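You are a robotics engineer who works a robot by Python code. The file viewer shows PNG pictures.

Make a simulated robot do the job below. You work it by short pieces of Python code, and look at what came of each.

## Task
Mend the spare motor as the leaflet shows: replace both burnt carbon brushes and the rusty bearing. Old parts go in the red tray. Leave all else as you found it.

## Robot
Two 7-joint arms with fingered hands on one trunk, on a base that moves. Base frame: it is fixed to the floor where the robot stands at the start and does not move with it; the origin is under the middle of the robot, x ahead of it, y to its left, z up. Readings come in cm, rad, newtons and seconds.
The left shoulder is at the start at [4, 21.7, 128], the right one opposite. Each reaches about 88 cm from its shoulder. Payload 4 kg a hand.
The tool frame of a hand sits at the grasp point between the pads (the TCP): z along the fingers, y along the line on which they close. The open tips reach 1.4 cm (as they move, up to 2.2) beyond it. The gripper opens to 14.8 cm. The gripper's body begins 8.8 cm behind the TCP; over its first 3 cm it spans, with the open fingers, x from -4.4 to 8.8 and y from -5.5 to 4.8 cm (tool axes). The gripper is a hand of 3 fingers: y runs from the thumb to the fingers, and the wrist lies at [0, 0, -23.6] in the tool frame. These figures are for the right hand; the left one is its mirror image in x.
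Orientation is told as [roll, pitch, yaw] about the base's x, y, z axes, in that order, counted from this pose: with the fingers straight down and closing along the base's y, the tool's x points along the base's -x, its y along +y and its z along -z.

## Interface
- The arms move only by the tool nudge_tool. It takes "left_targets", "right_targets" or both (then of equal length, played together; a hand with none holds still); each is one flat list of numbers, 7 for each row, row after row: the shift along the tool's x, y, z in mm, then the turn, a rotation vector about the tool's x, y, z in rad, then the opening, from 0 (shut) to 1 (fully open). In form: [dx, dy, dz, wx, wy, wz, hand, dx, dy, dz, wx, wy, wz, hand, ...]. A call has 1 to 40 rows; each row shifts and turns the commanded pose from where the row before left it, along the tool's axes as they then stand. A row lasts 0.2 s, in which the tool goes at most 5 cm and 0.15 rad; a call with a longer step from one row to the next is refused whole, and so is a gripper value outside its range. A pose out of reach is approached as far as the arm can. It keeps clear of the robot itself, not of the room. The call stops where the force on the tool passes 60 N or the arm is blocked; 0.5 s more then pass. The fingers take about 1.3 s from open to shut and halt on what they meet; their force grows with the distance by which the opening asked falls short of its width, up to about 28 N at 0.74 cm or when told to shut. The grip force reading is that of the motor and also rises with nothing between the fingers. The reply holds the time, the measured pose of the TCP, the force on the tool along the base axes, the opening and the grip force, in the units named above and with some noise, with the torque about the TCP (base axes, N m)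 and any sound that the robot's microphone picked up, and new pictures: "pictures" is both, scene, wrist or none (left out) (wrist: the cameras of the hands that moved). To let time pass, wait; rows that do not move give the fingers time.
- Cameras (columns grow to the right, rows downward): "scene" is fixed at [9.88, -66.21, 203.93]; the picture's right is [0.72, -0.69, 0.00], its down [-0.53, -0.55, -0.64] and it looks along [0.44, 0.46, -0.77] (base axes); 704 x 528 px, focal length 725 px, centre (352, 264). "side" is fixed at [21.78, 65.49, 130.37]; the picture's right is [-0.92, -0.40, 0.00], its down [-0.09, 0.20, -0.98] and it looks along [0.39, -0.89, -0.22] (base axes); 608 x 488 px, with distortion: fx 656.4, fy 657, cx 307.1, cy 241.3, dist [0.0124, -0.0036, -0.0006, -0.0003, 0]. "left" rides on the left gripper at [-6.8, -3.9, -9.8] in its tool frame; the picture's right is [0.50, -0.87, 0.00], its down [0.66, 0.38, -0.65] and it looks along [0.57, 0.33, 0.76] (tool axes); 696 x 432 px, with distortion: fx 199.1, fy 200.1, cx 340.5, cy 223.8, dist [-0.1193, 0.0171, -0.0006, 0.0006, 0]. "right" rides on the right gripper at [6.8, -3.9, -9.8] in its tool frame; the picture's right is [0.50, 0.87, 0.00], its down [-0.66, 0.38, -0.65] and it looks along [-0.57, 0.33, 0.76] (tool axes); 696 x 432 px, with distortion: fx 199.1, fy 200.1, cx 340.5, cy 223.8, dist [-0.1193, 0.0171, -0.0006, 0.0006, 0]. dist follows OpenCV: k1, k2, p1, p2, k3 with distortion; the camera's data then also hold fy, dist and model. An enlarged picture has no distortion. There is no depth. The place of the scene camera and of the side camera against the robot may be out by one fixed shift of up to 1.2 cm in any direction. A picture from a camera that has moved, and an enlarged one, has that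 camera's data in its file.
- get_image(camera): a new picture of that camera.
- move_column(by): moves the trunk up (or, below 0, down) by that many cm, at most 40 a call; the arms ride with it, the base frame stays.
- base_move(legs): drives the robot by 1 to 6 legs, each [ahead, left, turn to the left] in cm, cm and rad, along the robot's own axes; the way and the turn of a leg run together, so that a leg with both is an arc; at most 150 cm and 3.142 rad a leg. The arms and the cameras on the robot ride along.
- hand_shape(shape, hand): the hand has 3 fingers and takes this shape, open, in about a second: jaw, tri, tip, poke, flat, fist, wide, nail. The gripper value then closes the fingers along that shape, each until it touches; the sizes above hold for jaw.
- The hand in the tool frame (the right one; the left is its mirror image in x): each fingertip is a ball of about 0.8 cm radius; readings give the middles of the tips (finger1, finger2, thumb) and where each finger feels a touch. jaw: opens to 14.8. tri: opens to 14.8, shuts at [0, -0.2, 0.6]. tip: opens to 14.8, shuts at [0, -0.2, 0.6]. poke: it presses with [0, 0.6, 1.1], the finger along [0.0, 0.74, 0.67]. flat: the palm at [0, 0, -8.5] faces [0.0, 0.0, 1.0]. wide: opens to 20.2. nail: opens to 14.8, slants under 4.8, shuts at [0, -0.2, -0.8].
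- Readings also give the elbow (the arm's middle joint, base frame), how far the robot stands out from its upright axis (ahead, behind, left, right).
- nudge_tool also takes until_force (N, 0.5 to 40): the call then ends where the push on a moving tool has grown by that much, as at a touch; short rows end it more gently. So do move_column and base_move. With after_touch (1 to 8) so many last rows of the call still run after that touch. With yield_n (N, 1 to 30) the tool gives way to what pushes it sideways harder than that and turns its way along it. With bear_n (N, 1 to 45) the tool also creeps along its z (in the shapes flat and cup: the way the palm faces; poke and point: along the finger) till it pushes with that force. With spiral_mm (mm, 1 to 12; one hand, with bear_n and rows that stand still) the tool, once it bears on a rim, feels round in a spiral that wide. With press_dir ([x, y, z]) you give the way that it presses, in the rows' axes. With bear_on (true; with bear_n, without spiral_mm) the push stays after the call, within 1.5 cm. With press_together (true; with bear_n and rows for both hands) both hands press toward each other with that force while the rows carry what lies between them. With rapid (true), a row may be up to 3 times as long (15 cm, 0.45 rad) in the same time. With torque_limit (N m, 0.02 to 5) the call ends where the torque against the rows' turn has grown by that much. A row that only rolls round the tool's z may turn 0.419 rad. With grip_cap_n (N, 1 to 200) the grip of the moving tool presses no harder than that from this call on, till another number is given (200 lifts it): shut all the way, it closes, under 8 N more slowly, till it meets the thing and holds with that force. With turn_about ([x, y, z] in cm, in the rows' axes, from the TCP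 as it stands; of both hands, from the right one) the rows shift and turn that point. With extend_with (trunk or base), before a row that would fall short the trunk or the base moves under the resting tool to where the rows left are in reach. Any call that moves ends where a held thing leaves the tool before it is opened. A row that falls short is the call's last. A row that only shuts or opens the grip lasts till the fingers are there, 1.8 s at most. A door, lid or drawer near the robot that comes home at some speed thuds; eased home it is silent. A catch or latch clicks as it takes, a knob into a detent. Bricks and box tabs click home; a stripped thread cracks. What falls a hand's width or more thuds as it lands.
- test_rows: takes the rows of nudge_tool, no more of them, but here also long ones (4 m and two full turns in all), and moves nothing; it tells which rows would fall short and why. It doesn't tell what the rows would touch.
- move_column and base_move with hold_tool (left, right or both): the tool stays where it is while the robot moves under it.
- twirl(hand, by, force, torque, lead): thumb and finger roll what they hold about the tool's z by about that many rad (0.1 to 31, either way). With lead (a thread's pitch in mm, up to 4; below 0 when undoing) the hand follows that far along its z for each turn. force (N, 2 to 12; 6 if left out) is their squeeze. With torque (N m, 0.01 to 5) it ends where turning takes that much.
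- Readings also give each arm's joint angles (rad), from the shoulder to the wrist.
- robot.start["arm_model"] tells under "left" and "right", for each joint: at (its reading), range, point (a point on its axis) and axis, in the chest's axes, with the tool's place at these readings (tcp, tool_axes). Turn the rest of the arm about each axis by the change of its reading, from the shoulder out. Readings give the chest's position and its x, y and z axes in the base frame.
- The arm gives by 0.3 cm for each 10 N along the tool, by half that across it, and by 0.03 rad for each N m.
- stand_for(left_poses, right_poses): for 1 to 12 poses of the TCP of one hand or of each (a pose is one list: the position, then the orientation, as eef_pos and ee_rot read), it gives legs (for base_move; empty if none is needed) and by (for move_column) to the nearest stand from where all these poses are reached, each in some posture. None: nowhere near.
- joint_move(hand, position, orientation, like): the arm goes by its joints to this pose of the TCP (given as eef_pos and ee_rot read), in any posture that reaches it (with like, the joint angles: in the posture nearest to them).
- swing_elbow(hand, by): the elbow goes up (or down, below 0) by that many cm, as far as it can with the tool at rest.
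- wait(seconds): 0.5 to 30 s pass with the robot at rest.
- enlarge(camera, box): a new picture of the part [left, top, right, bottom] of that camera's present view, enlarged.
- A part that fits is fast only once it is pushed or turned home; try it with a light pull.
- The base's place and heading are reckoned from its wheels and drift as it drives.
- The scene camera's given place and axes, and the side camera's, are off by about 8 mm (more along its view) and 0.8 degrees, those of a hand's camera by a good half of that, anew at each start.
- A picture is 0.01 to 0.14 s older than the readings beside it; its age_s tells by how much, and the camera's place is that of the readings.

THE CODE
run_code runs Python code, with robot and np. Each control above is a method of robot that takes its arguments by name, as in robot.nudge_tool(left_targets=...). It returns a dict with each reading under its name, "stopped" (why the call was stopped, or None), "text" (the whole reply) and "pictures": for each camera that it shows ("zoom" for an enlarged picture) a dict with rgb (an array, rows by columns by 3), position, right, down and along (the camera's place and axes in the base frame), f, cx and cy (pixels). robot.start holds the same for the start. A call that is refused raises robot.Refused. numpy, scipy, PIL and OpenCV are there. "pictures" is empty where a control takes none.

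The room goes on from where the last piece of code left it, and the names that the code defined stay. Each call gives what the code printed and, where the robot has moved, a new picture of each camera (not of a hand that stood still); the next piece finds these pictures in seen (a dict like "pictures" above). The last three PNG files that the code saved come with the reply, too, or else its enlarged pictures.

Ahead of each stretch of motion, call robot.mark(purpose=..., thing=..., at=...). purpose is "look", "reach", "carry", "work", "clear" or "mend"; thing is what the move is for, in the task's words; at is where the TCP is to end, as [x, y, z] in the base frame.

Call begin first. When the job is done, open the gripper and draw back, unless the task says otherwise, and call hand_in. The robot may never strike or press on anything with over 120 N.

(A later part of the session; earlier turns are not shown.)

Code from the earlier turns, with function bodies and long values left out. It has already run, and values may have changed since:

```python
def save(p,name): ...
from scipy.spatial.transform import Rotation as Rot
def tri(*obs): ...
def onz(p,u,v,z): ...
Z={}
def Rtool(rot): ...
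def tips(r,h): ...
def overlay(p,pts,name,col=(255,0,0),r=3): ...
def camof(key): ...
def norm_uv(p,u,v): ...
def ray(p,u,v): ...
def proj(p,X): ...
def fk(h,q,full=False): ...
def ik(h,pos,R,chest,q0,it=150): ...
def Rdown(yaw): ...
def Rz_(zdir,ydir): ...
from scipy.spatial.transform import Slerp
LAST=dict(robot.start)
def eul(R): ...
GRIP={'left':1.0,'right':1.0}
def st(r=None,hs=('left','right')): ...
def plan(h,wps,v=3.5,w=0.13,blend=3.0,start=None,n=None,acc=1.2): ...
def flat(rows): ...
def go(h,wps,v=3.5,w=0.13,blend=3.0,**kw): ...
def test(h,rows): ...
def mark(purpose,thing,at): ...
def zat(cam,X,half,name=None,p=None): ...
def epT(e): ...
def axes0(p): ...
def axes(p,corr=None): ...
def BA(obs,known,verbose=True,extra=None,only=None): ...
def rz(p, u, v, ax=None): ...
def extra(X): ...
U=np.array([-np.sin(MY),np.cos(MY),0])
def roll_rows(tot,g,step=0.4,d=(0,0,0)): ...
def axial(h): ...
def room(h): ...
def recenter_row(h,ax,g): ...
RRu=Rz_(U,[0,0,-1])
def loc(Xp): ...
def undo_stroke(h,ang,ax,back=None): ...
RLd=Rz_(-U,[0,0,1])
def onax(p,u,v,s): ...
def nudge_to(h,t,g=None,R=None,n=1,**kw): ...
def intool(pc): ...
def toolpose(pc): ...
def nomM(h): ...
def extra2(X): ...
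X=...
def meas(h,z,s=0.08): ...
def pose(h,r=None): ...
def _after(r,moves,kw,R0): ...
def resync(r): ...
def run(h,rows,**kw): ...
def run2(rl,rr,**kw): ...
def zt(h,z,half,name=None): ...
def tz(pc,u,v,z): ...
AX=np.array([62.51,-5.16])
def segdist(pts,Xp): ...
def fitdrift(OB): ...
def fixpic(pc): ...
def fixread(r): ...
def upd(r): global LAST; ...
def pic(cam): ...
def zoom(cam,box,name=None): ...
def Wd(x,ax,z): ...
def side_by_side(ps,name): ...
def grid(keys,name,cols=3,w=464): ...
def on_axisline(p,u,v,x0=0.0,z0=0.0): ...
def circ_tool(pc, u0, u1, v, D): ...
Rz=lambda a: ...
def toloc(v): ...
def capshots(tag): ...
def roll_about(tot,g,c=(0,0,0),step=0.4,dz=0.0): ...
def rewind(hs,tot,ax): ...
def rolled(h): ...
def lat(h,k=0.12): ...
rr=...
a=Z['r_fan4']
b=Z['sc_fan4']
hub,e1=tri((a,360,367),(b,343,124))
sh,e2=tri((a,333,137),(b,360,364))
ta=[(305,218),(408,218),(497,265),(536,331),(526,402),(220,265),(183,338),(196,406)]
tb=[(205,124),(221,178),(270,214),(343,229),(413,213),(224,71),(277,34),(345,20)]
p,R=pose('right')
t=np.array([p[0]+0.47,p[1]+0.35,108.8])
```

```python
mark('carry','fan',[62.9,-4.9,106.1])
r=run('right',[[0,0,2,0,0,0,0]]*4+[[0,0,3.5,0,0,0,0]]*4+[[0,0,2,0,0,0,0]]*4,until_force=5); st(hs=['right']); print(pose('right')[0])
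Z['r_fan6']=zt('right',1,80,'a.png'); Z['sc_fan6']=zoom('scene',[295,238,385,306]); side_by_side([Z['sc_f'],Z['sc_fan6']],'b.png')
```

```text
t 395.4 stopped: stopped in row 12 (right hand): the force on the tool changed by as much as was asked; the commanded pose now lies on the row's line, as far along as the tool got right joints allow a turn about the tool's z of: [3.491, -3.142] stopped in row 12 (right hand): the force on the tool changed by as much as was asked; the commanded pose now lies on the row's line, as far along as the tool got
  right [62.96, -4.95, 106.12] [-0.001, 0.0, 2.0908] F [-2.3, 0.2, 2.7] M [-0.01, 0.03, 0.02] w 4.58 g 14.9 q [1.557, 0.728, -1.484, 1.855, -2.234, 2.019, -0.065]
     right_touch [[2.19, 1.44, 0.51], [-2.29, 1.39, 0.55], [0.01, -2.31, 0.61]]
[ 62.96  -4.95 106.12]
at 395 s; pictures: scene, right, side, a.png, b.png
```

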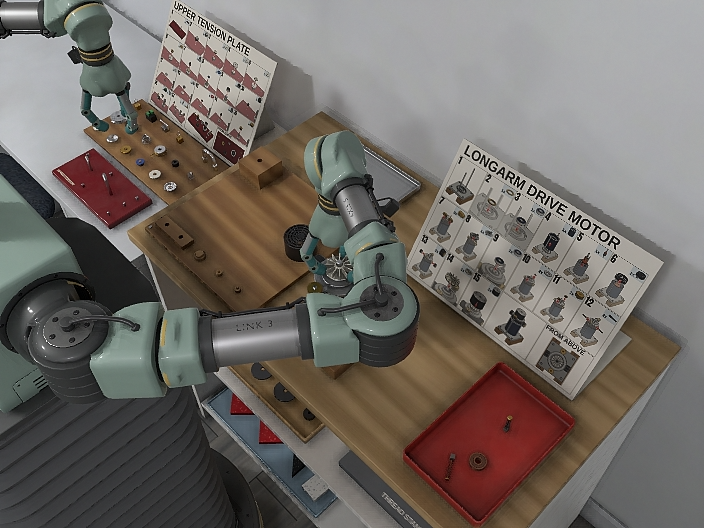

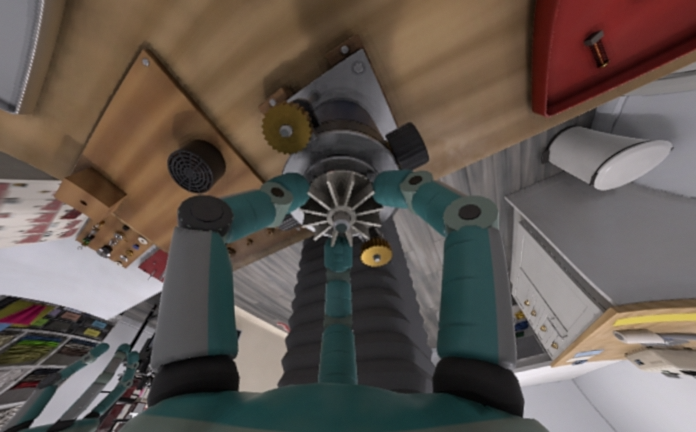

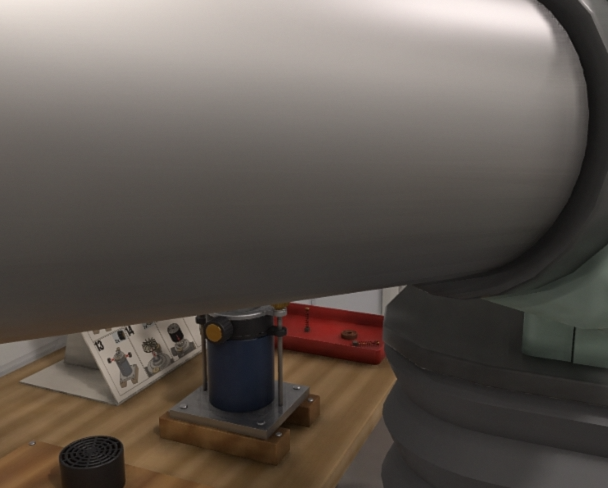

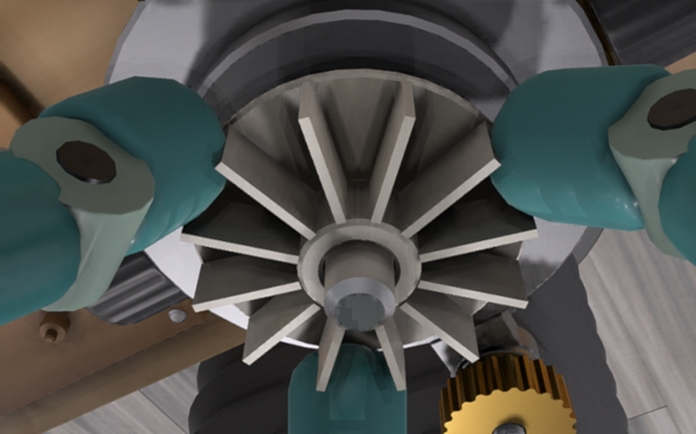

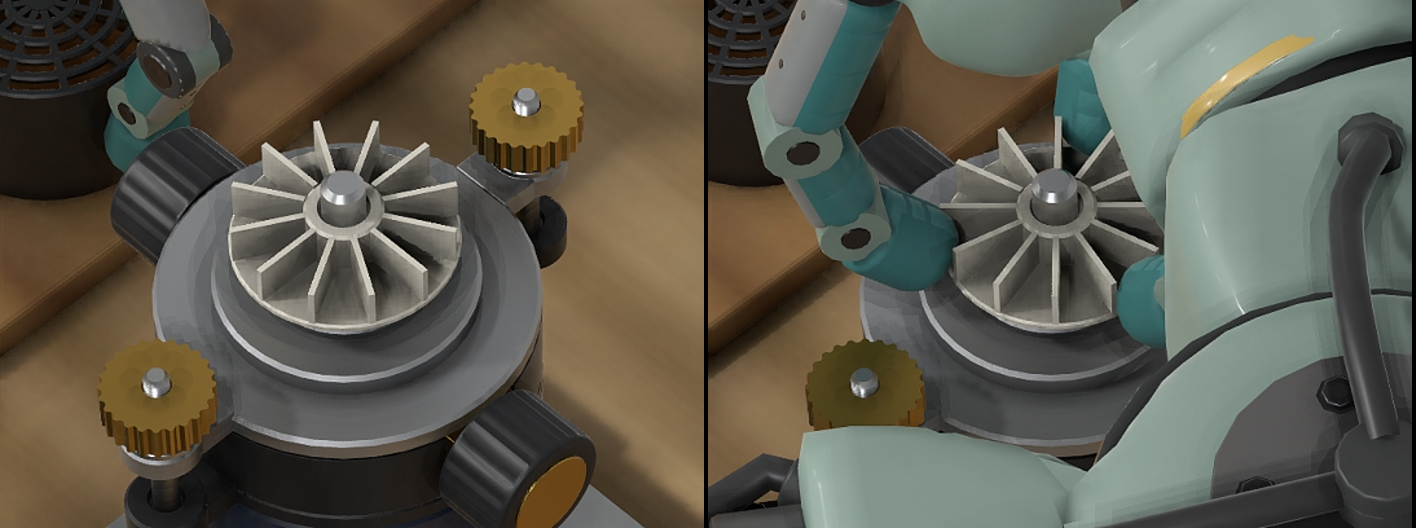

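```python
mark('work','fan',[62.9,-4.95,106.0])
R=pose('right')[1]
r=run('right',[[*(R.T@np.array([-1.0,-0.3,0])),0,0,0,0]]+[[0,0,0,0,0,0,0]]*5,bear_n=10); st(hs=['right']); print(pose('right')[0])
Z['sc_fan7']=zoom('scene',[295,238,385,306]); side_by_side([Z['sc_f'],Z['sc_fan7']],'b.png')
Z['r_cov0']=zat('right',[69.6,15,91],40,'a.png'); Z['si_cov0']=zat('side',[69.6,15,90.5],50,'c.png')
```

```text
t 396.9 stopped: None right joints allow a turn about the tool's z of: [3.491, -3.142]
  right [62.91, -4.82, 105.99] [-0.008, 0.002, 2.0938] F [-1.0, 0.6, 10.4] M [0.0, 0.05, -0.03] w 4.54 g 15.6 q [1.553, 0.73, -1.484, 1.857, -2.238, 2.012, -0.063]
     right_mean force [-0.49, -0.09, 8.38]
     right_touch [[2.26, 1.45, 0.47], [-2.3, 1.31, 0.5], [-0.05, -2.33, 0.47]]
[ 62.91  -4.82 105.99]
at 397 s; pictures: scene, side, b.png, a.png, c.png
```

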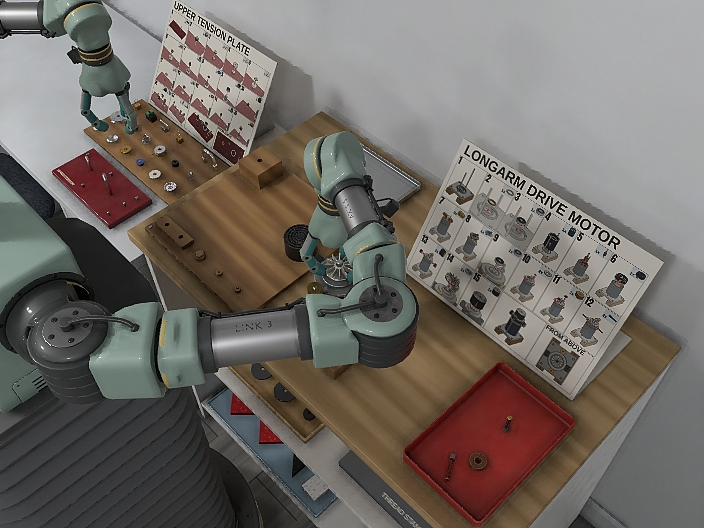

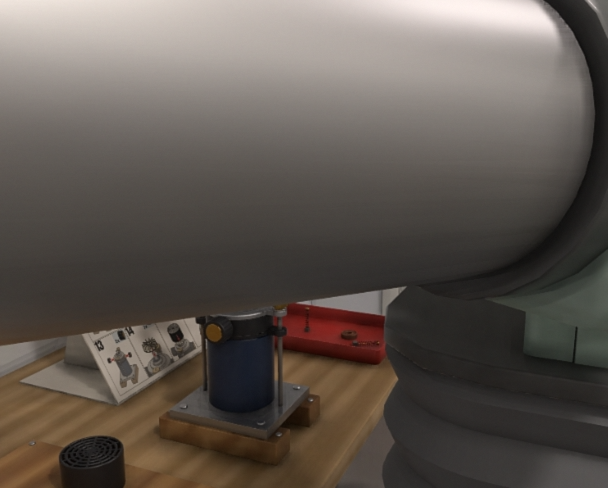

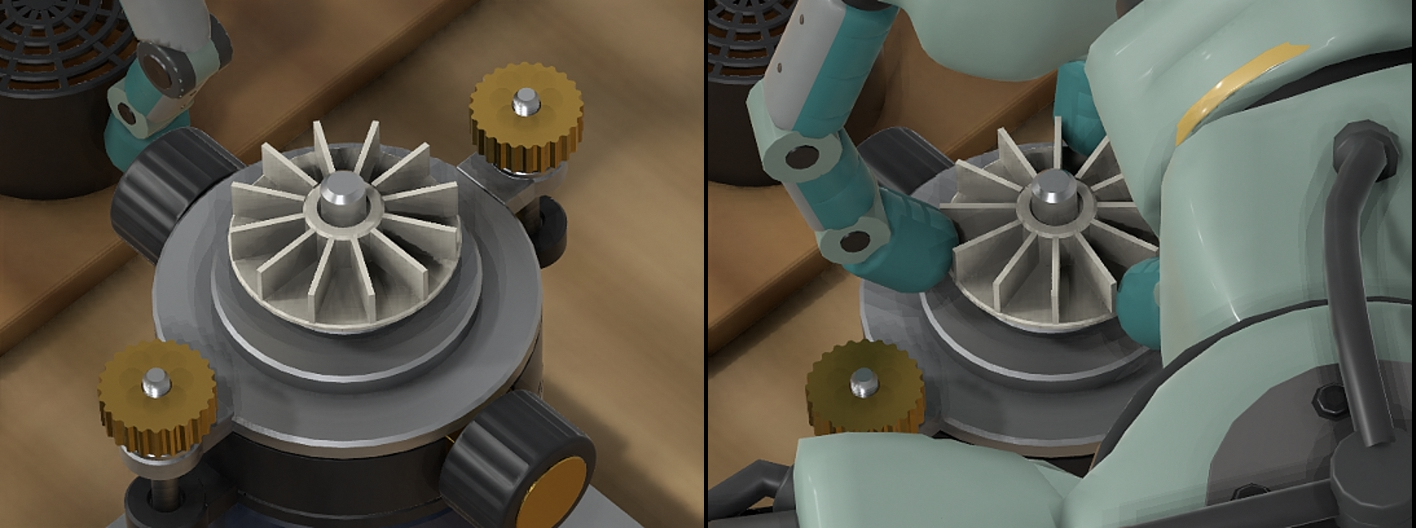

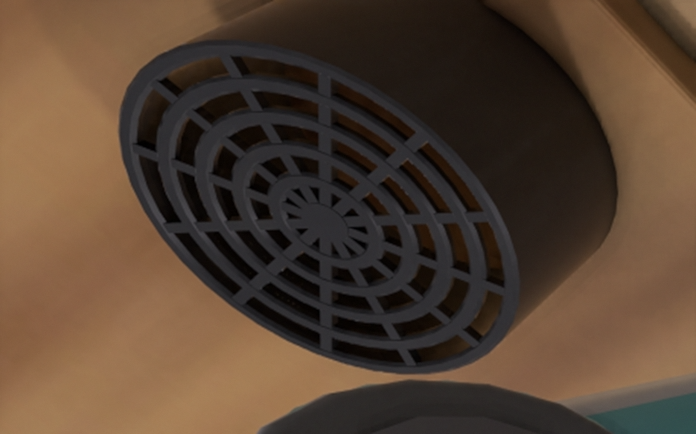

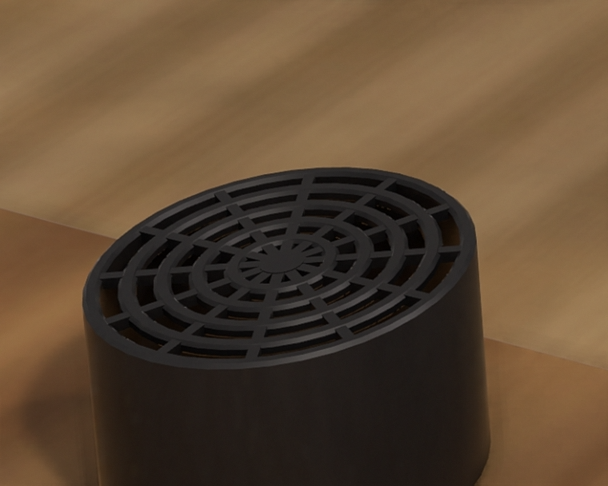

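```python
cv,e=tri((Z['r_cov0'],324,220),(Z['si_cov0'],281,261)); print(cv,e)
p,_=pose('right')
mark('reach','fan cover',[cv[0],cv[1],90.05])
g0=GRIP['right']; GRIP['right']=0.42
rr=plan('right',[(p+[0,0,5.5],None,0.45),([66.5,7,110],None,0.6),([cv[0],cv[1],100],None,0.62),([cv[0],cv[1],94.5],None,0.62)],v=3.8,blend=3); GRIP['right']=g0
rr=np.vstack([[0,0,-2,0,0,0,0.42],rr]); rr[-1,2]+=2
print(robot.test_rows(right_targets=flat(rr))['text'])
r=run('right',rr); st(hs=['right']); print(pose('right')[0],LAST['right_elbow'])
Z['r_cov1']=zt('right',3.5,90,'a.png'); Z['sc_fan8']=zoom('scene',[295,238,385,306]); side_by_side([Z['sc_f'],Z['sc_fan8']],'b.png')
```

```text
[70.12 15.   91.53] [0.07, 0.07]
every row is in reach
right fingertips at the last pose, as now bent (base frame): [[70.1, 11.3, 93.5], [67.4, 16.0, 93.5], [72.5, 15.8, 93.6]]
t 399.8 stopped: None right joints allow a turn about the tool's z of: [3.316, -3.142] heard: thud
  right [70.15, 14.77, 94.05] [-0.003, 0.002, 2.0928] F [0.1, 0.5, 0.0] M [0.01, 0.02, 0.01] w 9.08 g 0.1 q [1.368, 0.14, -1.541, 1.241, -2.335, 1.815, 0.012]
[70.15 14.77 94.05] [54.51, -9.04, 120.23]
at 400 s; pictures: scene, right, side, a.png, b.png
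```

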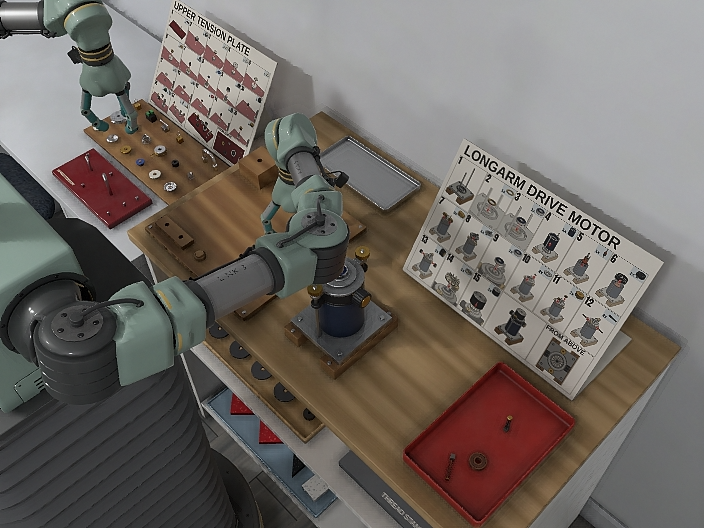

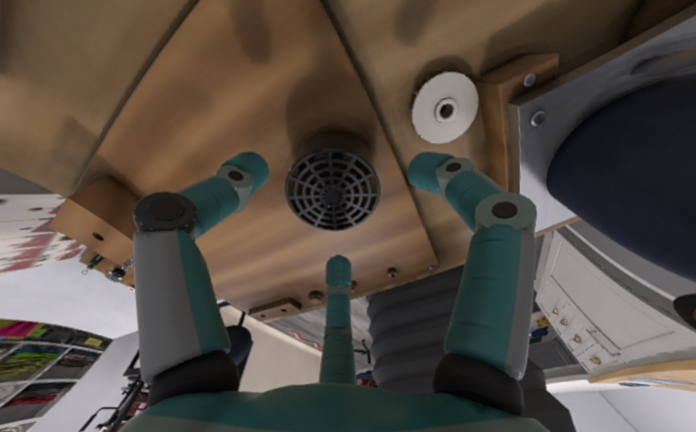

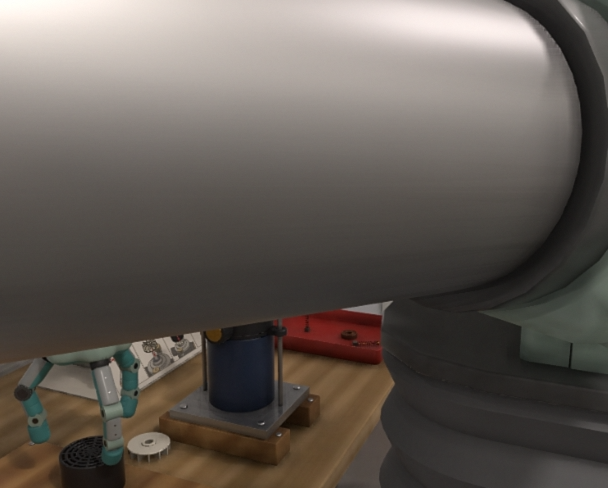

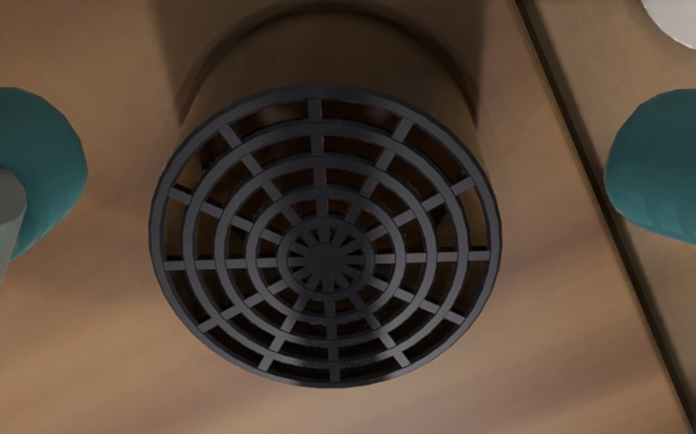

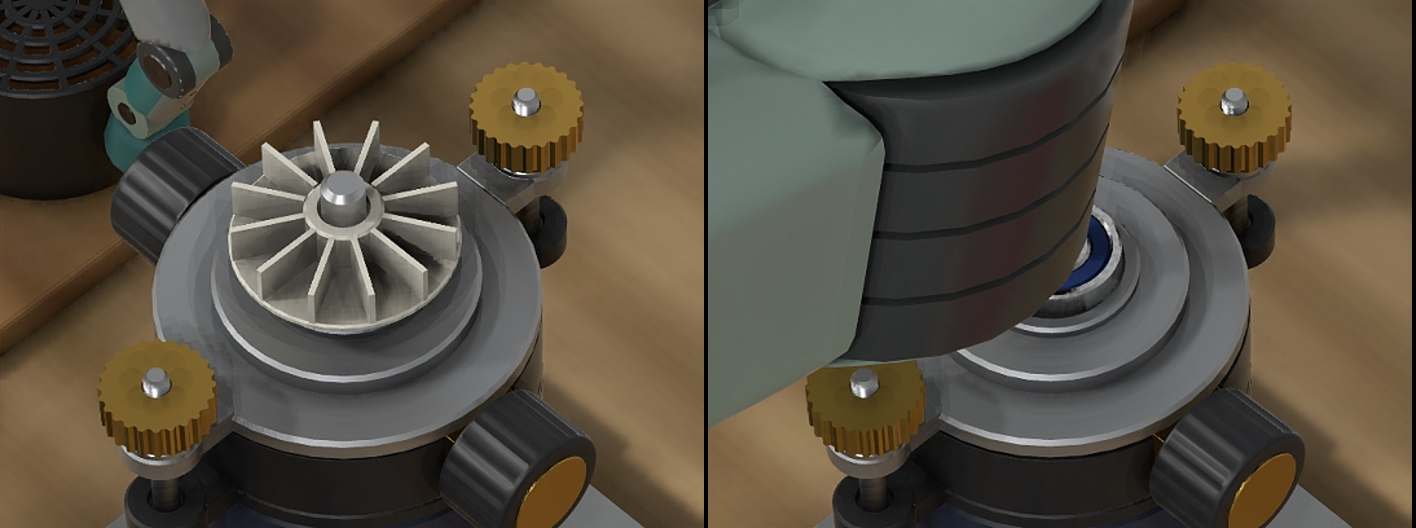

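```python
Z['r_ff']=zoom('right',[380,30,560,160],'a.png'); Z['si_ff']=zoom('side',[110,410,210,488],'b.png')
rp=pic('right'); sp=pic('side')
print(tri((rp,445,109),(sp,149,441)))
for nm,(u,v) in dict(footcorner=(478,82),foot2=(558,53),plate=(506,103),footb=(487,170),board1=(322,0),board2=(440,262)).items():
    print(nm,[onz(rp,u,v,z) for z in (86.05,87.2,88.5,89.2)])
Z['l_ff']=pic('left'); print([k for k in X])
```

```text
(array([70.24,  5.17, 87.37]), [0.22, 0.22])
footcorner [array([70.69,  1.89, 86.05]), array([71.07,  2.49, 87.2 ]), array([71.5 ,  3.16, 88.5 ]), array([71.73,  3.52, 89.2 ])]
foot2 [array([69.9 , -4.35, 86.05]), array([70.33, -3.35, 87.2 ]), array([70.82, -2.21, 88.5 ]), array([71.08, -1.61, 89.2 ])]
plate [array([68.02, -0.17, 86.05]), array([68.57,  0.56, 87.2 ]), array([69.2 ,  1.38, 88.5 ]), array([69.54,  1.83, 89.2 ])]
footb [array([62.25,  2.21, 86.05]), array([63.18,  2.79, 87.2 ]), array([64.23,  3.43, 88.5 ]), array([64.8 ,  3.78, 89.2 ])]
board1 [array([80.52, 10.06, 86.05]), array([80.26, 10.12, 87.2 ]), array([79.97, 10.19, 88.5 ]), array([79.81, 10.22, 89.2 ])]
board2 [array([50.09,  9.73, 86.05]), array([51.81,  9.81, 87.2 ]), array([53.76,  9.9 , 88.5 ]), array([54.81,  9.95, 89.2 ])]
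['aL1', 'aL2', 'aR1', 'aR2', 'aR3', 'bFR', 'bNL', 'bNR', 'brL', 'brR', 'brg', 'capL', 'capR', 'cover', 'holL', 'holR', 'hole', 'peg1', 'peg2', 'peg3', 'plFL', 'plFR', 'plNL', 'plNR', 'rodF', 'rodN', 'shaft', 't0', 't1', 't2', 't3', 't4', 't5', 'u0', 'u1', 'u2', 'wFL', 'wFR', 'wNL', 'wNR']
at 400 s; pictures: a.png, b.png
```

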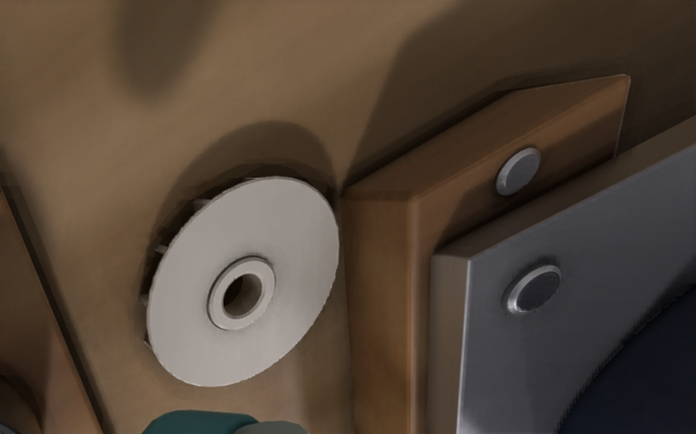

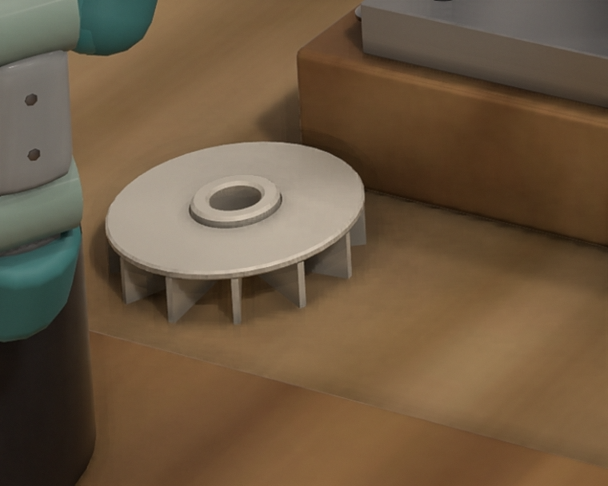

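```python
a=Z['r_ff']; s=Z['si_ff']
FH,e=tri((a,241,294),(s,236,198)); print('hub',FH,e)
print('foot top',tri((a,412,199),(s,299,55)),'foot bot',tri((a,343,190),(s,301,141)),'plate',tri((a,470,260),(s,362,8)),tri((a,431,252),(s,363,55)))
print('foot base line',onz(s,301,141,86.05),onz(s,600,243,86.05),'board edge',onz(s,92,331,87.2),onz(s,600,465,87.2))
B=np.array([onz(s,*u,86.05) for u in [(124,303),(171,322),(237,324),(302,308),(349,278),(365,243)]])
from scipy.optimize import least_squares
c=least_squares(lambda c:np.hypot(B[:,0]-c[0],B[:,1]-c[1])-2.62,FH[:2]).x; print(c,np.degrees(np.arctan2(B[:,1]-c[1],B[:,0]-c[0])).round(0))
print('side only hub',onz(s,236,198,87.4),'hand only',onz(a,241,294,87.4))
def longrows(h,wps):
    p,R=pose(h); rows=[]
    for q,Rn,g in wps:
        rows.append([*(R.T@(np.array(q)-p)*10),*Rot.from_matrix(R.T@Rn).as_rotvec(),g]); p,R=np.array(q,float),Rn
    return np.array(rows)
HL=RLd@Rz(1.047); HR=RRu@Rz(1.047); H0=np.array([58,4,119.])
wl=[([60,45,108],Rdown(2.3),.42),([62,35,108],Rdown(2.4),.42),([FH[0],FH[1],100],Rdown(2.75),.42),([FH[0],FH[1],87.6],Rdown(2.75),.42),([FH[0],FH[1],97],Rdown(2.75),.3),(H0+[0,4,0],HL,.3),(H0,HL,.3),(H0,HL,.3)]
wr=[([68,12,112],Rdown(2.09),.5),([60,-14,119],HR,.45),([58,-14,119],HR,.45),([58,-14,119],HR,.45),([58,-14,119],HR,.45),([58,-10,119],HR,.45),(H0-U*5,HR,.45),(H0-U*1.57,HR,.42)]
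print(robot.test_rows(left_targets=flat(longrows('left',wl)),right_targets=flat(longrows('right',wr)))['text'])
```

```text
hub [70.16  5.19 87.38] [0.13, 0.13]
foot top (array([70.8 ,  1.92, 88.91]), [0.06, 0.06]) foot bot (array([71.  ,  2.03, 86.76]), [0.26, 0.26]) plate (array([69.35,  1.55, 90.15]), [0.02, 0.02]) (array([69.41,  1.57, 89.02]), [0.06, 0.06])
foot base line [71.84  0.6  86.05] [63.62  1.58 86.05] board edge [69.84  9.96 87.2 ] [58.41  9.82 87.2 ]
[70.21  5.  ] [  67.   97.  127.  155. -175. -145.]
side only hub [70.13  5.04 87.4 ] hand only [70.26  5.31 87.4 ]
every row is in reach
left fingertips at the last pose, as now bent (base frame): [[55.3, 2.9, 117.4], [57.9, 2.9, 121.9], [60.5, 3.0, 117.4]]
right fingertips at the last pose, as now bent (base frame): [[57.9, 2.6, 113.6], [53.3, 2.6, 121.6], [62.6, 2.7, 121.6]]
at 400 s; pictures: scene, side
```

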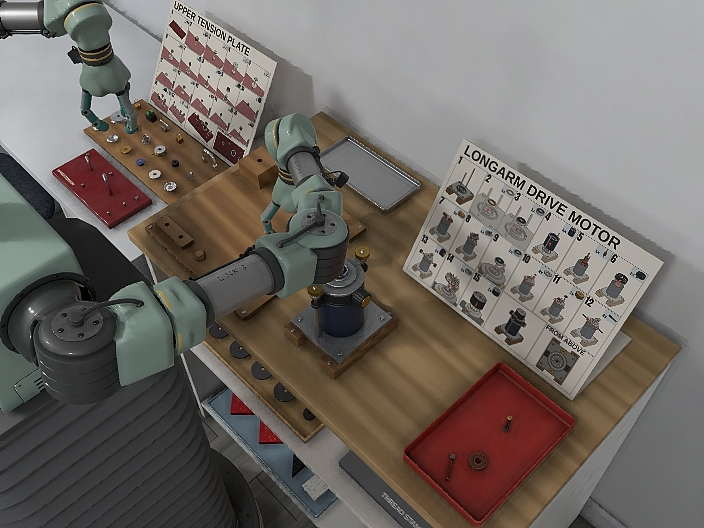

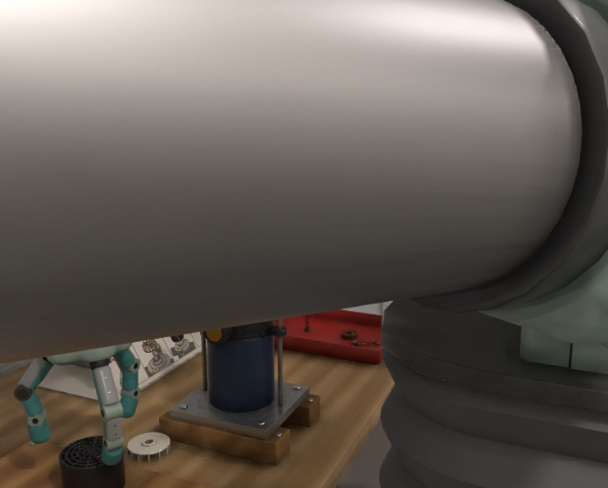

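```python
FP=np.array([70.2+0.15,5.12+0.1])
pr,Rr_=pose('right')
wr=[([70,13.5,107],None,0.5),([62,-4,118],Slerp([0,1],Rot.from_matrix([Rr_,HR]))(0.55).as_matrix(),0.45),([58,-13,119],HR,0.45)]
wl=[([62,32,107],Rdown(2.5),0.42),([FP[0],FP[1]+3,102],Rdown(2.83),0.42),([FP[0],FP[1],96],None,0.42),([FP[0],FP[1],90.5],None,0.42)]
rr=plan('right',wr,v=3.8,w=0.14,blend=4); rl=plan('left',wl,v=3.8,w=0.14,blend=3)
rl=np.vstack([[[0,0,0,0,0,0,0.3]]*3,rl]); n=len(rl); print(len(rr),n)
rrp=np.vstack([rr]+[[0,0,0,0,0,0,0.45]]*(n-len(rr)))
t=robot.test_rows(left_targets=flat(rl),right_targets=flat(rrp))['text']; print(t)
if 'every row is in reach' in t:
    mark('mend','fan',[FP[0],FP[1],87.6])
    r=run2(rl,rr); st(); print(pose('left')[0],LAST['left_elbow'],LAST['right_elbow'])
    Z['l_ff1']=zt('left',3,110,'a.png'); Z['si_ff1']=zoom('side',[110,410,210,488],'b.png'); Z['sc_ff1']=zoom('scene',[295,238,385,306],'c.png')
```

```text
16 20
every row is in reach
left fingertips at the last pose, as now bent (base frame): [[67.3, 4.2, 89.8], [72.3, 2.6, 89.8], [71.2, 7.7, 89.8]]
right fingertips at the last pose, as now bent (base frame): [[57.8, -12.9, 113.6], [53.2, -12.8, 121.5], [62.6, -12.8, 121.6]]
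t 405.2 stopped: None left joints allow a turn about the tool's z of: [4.712, -1.396] right joints allow a turn about the tool's z of: [4.189, -2.269]
  left [70.32, 5.14, 90.43] [-0.003, -0.002, 2.8288] F [0.1, -0.1, 0.1] M [0.04, -0.01, -0.03] w 6.09 g 0.0 q [1.347, -0.183, -1.665, 0.808, -2.194, 1.653, 1.775]
  right [57.83, -13.0, 118.97] [-1.567, -1.047, -3.1392] F [-1.1, 0.8, 0.1] M [-0.04, 0.01, 0.02] w 6.63 g 0.0 q [0.567, 1.121, -0.417, 1.593, -0.918, 1.651, -0.827]
[70.32  5.14 90.43] [53.0, 26.63, 120.06] [30.33, -39.37, 115.04]
at 405 s; pictures: scene, right, left, side, a.png, b.png, c.png
```

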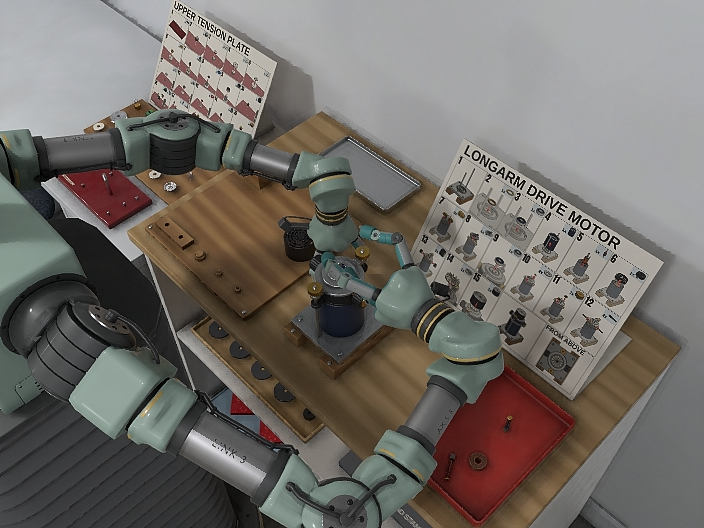

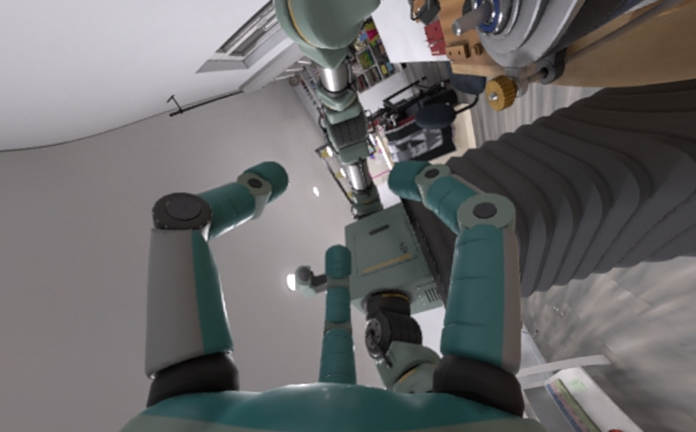

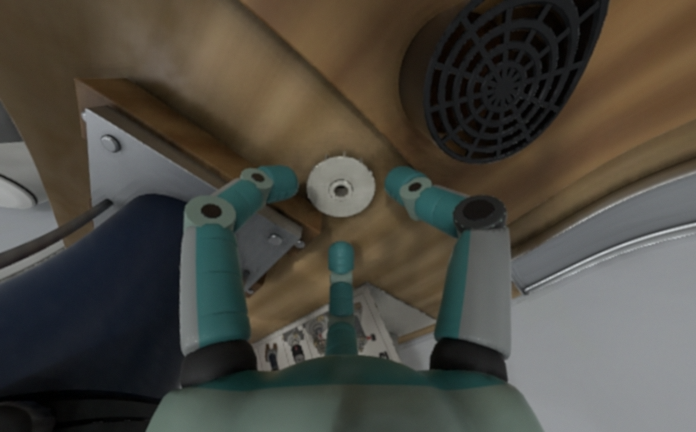

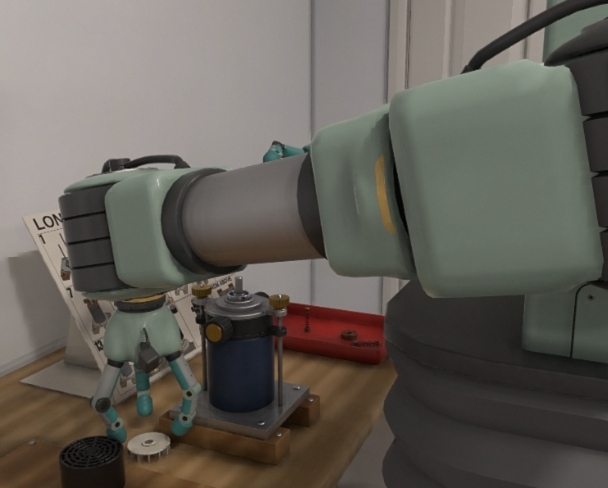

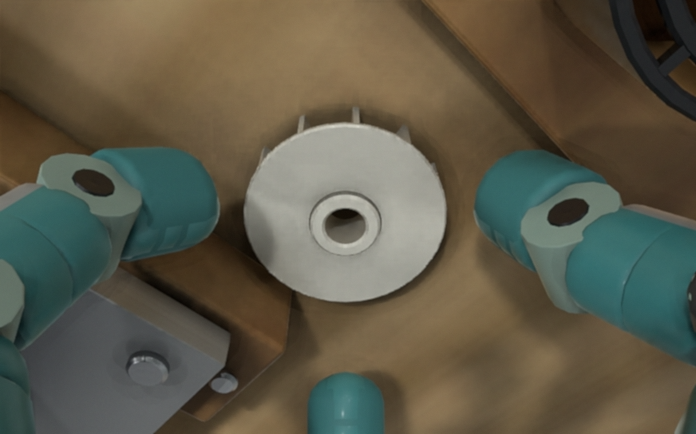

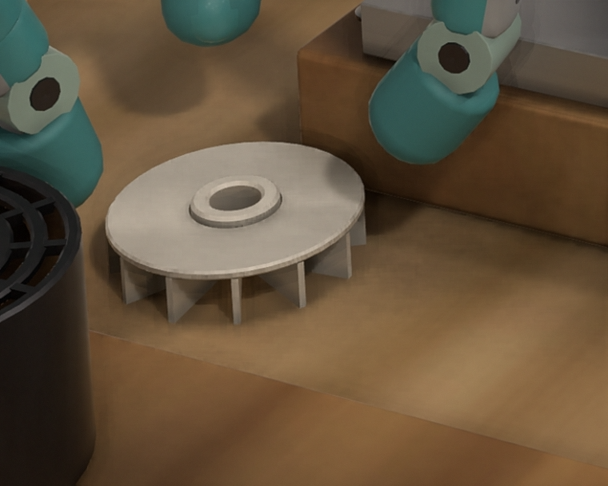

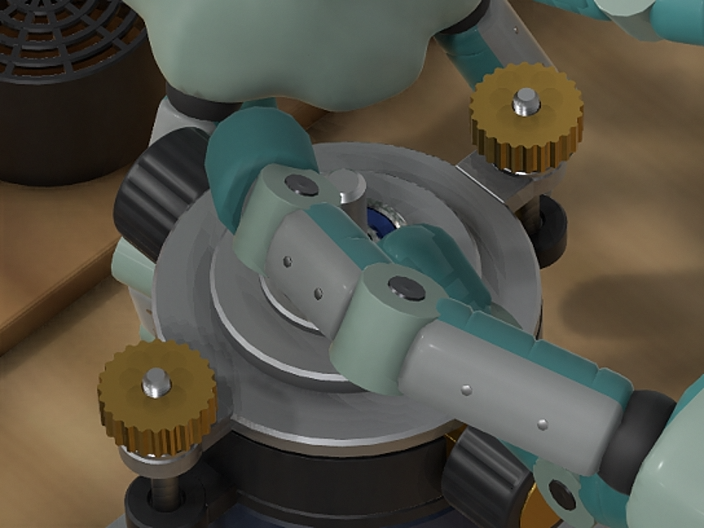

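```python
h_=onz(Z['l_ff1'],345,224,87.38); print(h_, tz(Z['l_ff1'],345,224,3.05))
t=np.array([h_[0],h_[1],87.6])
mark('mend','fan',t)
p,R=pose('left')
rows=plan('left',[(np.array([t[0],t[1],88.2]),None,0.41)],v=0.8)
rows=np.vstack([rows,[[0,0,2,0,0,0,0.41]]*3])
r=run('left',rows,until_force=2.5); st(hs=['left']); print(pose('left')[0])
Z['l_ff2']=zt('left',0.5,110,'a.png'); Z['si_ff2']=zoom('side',[110,410,210,488],'b.png')
```

```text
[70.25  5.23 87.38] [-0.04  0.02  3.05]
t 407.3 stopped: None left joints allow a turn about the tool's z of: [4.712, -1.396]
  left [70.28, 5.01, 87.77] [-0.003, -0.004, 2.8288] F [-0.1, 0.5, -0.5] M [0.06, 0.03, 0.02] w 5.95 g 0.1 q [1.3, -0.209, -1.672, 0.738, -2.199, 1.607, 1.758]
[70.26  5.15 87.67]
at 407 s; pictures: scene, left, side, a.png, b.png
```

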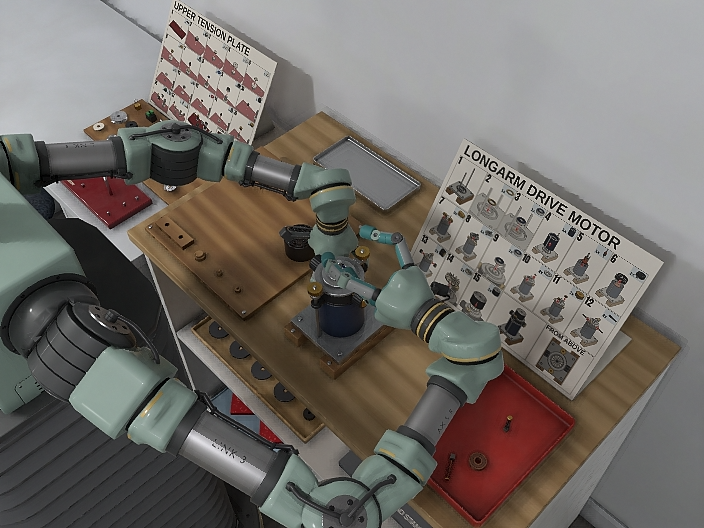

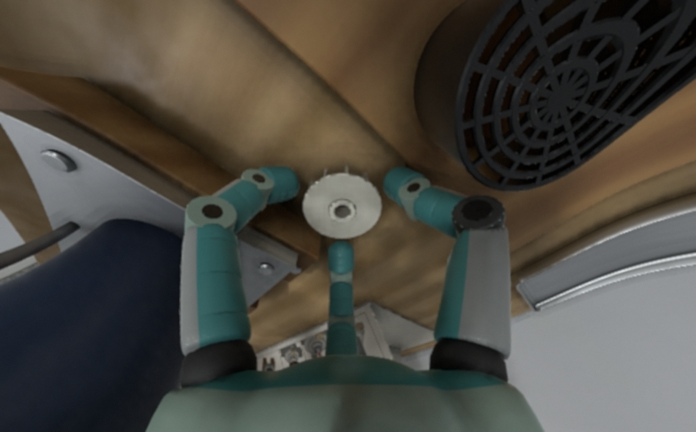

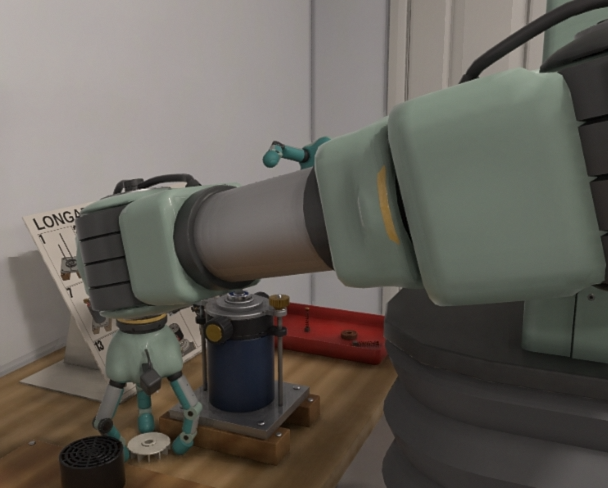

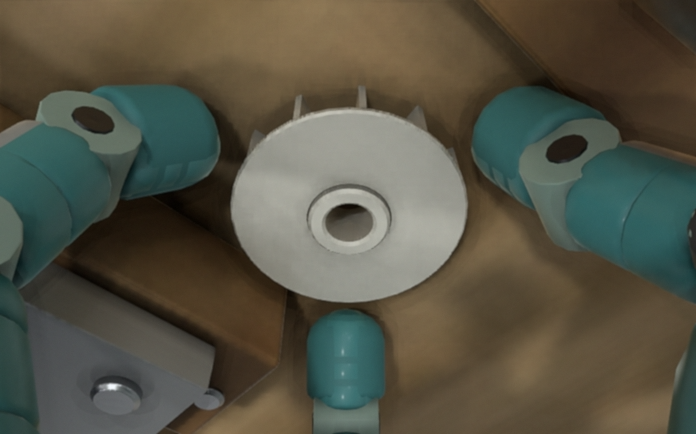

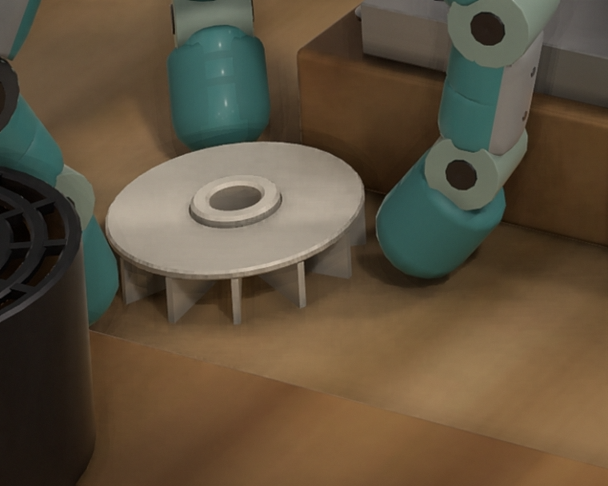

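```python
mark('mend','fan',[70.26,5.15,91])
r=run('left',[[0,0,1,0,0,0,0.39]],until_force=2.5)
r=run('left',[[0,0,0,0,0,0,0]],grip_cap_n=14); st(hs=['left']); print(LAST['left_fingertips'])
if sum(x is not None for x in LAST.get('left_touch',[]))==3:
    r=run('left',[[0,0,-5,0,0,0,0],[0,0,-12,0,0,0,0],[0,0,-12,0,0,0,0],[0,0,-6,0,0,0,0]]); st(hs=['left'])
Z['l_ff3']=zt('left',0.5,90,'a.png'); Z['si_ff3']=zoom('side',[100,390,210,478],'b.png')
```

```text
t 409.1 stopped: None left joints allow a turn about the tool's z of: [4.712, -1.396]
  left [70.17, 5.1, 87.6] [-0.003, -0.004, 2.8298] F [0.2, -0.1, 0.1] M [-0.01, 0.0, 0.01] w 4.67 g 14.4 q [1.297, -0.209, -1.674, 0.737, -2.201, 1.604, 1.758]
     left_mean force [0.2, -0.07, 0.08]
     left_touch [[-2.33, 1.19, 0.41], [2.12, 1.3, 0.51], [0.15, -2.5, 0.46]]
[[-2.72, 1.51, 0.51], [2.57, 1.51, 0.63], [-0.02, -2.95, 0.46]]
t 410.4 stopped: None left joints allow a turn about the tool's z of: [4.712, -1.396]
  left [70.37, 5.18, 91.07] [-0.003, -0.002, 2.8288] F [0.7, 1.5, -0.7] M [-0.02, 0.0, 0.02] w 4.67 g 13.9 q [1.361, -0.18, -1.669, 0.827, -2.187, 1.66, 1.785]
     left_touch [[-2.29, 1.17, 0.51], [2.08, 1.32, 0.46], [0.2, -2.49, 0.56]]
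at 410 s; pictures: scene, left, side, a.png, b.png
```

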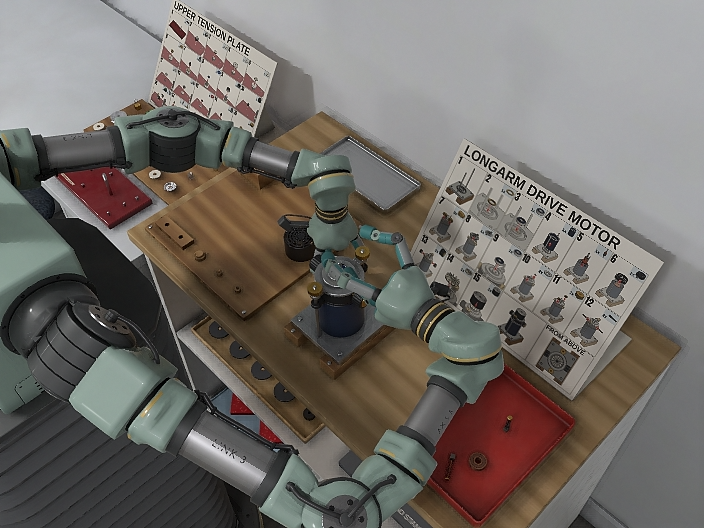

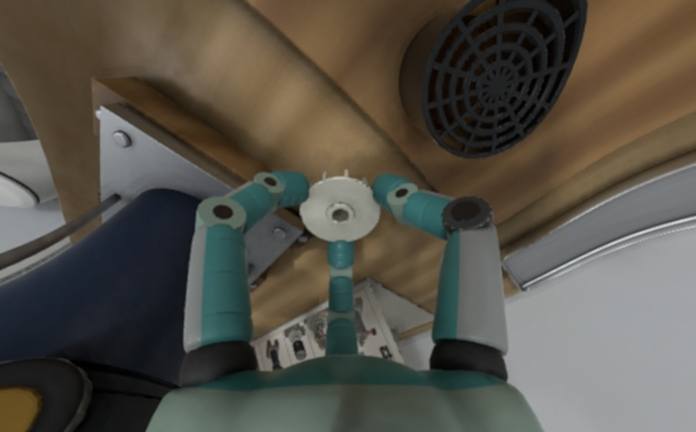

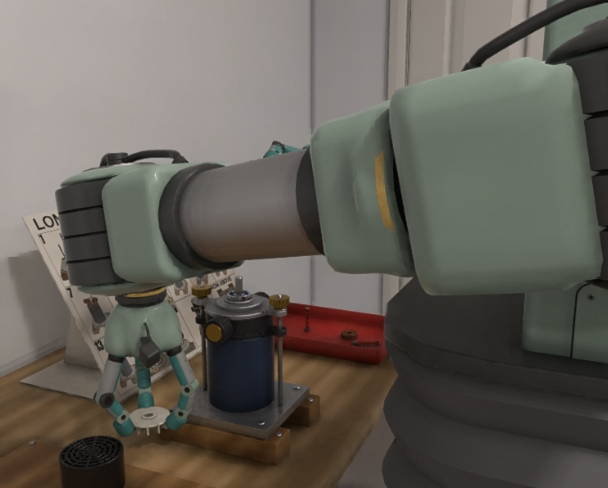

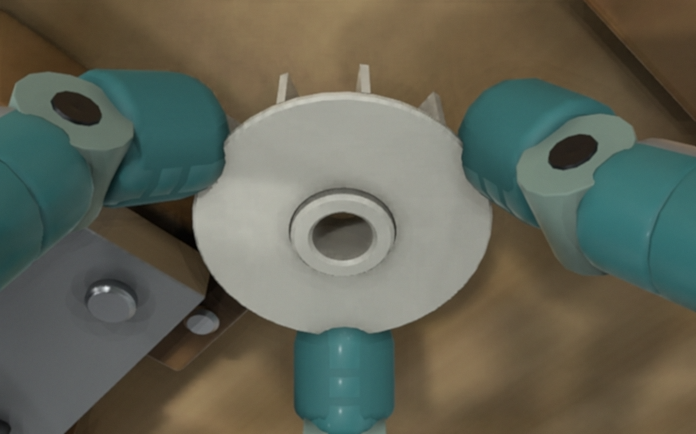

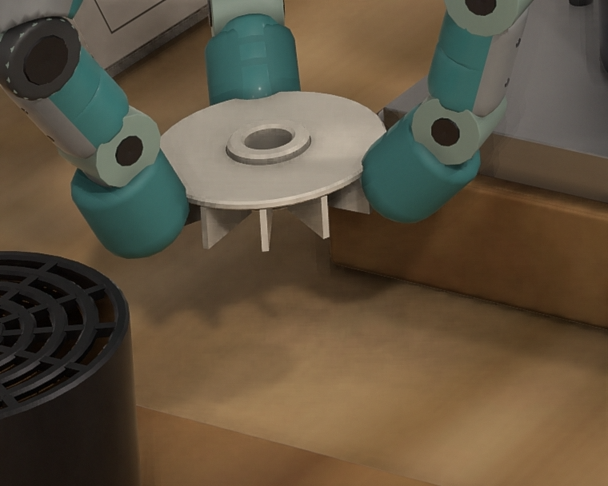

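```python
pl,Rl=pose('left')
wl=[([70.3,6.5,104],None,0),([63,9,116],Slerp([0,1],Rot.from_matrix([Rl,HL]))(0.6).as_matrix(),0),(H0,HL,0)]
rl=plan('left',wl,v=3.2,w=0.12,blend=4)
rr=plan('right',[(H0-U*7,HR,0.45)],v=2.0,n=7); rr=np.vstack([[[0,0,0,0,0,0,0.45]]*(len(rl)-7),rr])
t=robot.test_rows(left_targets=flat(rl),right_targets=flat(rr))['text']; print(t)
if 'every row is in reach' in t:
    mark('mend','fan',H0)
    r=run2(rl,rr); st(); print(pose('left')[0],pose('right')[0])
    Z['r_ho']=zt('right',5.5,80,'a.png'); Z['l_ho']=zt('left',0.5,90,'b.png'); Z['sc_ho']=zat('scene',H0-U*2,45,'c.png')
```

```text
every row is in reach
left fingertips at the last pose, as now bent (base frame): [[55.3, 3.2, 117.4], [57.9, 3.3, 122.0], [60.5, 3.3, 117.5]]
right fingertips at the last pose, as now bent (base frame): [[58.1, -2.8, 114.8], [54.5, -2.8, 121.0], [61.7, -2.7, 121.1]]
t 414.9 stopped: None left joints allow a turn about the tool's z of: [4.189, -1.745] right joints allow a turn about the tool's z of: [4.014, -2.618]
  left [57.92, 4.13, 119.09] [1.576, 1.046, -3.1272] F [0.0, 0.5, -0.2] M [-0.05, -0.01, 0.03] w 4.67 g 14.4 q [0.82, 0.41, -0.822, 1.997, -1.653, 0.782, 1.33]
     left_touch [[-2.31, 1.29, 0.49], [2.11, 1.33, 0.44], [0.06, -2.55, 0.43]]
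  right [58.07, -2.94, 119.11] [-1.572, -1.051, -3.1332] F [0.2, 0.4, 0.9] M [0.0, -0.02, -0.04] w 6.63 g 0.0 q [0.595, 0.981, -0.443, 1.822, -0.963, 1.326, -0.538]
[ 57.93   4.11 119.08] [ 58.07  -2.97 119.05]
at 415 s; pictures: scene, right, left, side, a.png, b.png, c.png
```

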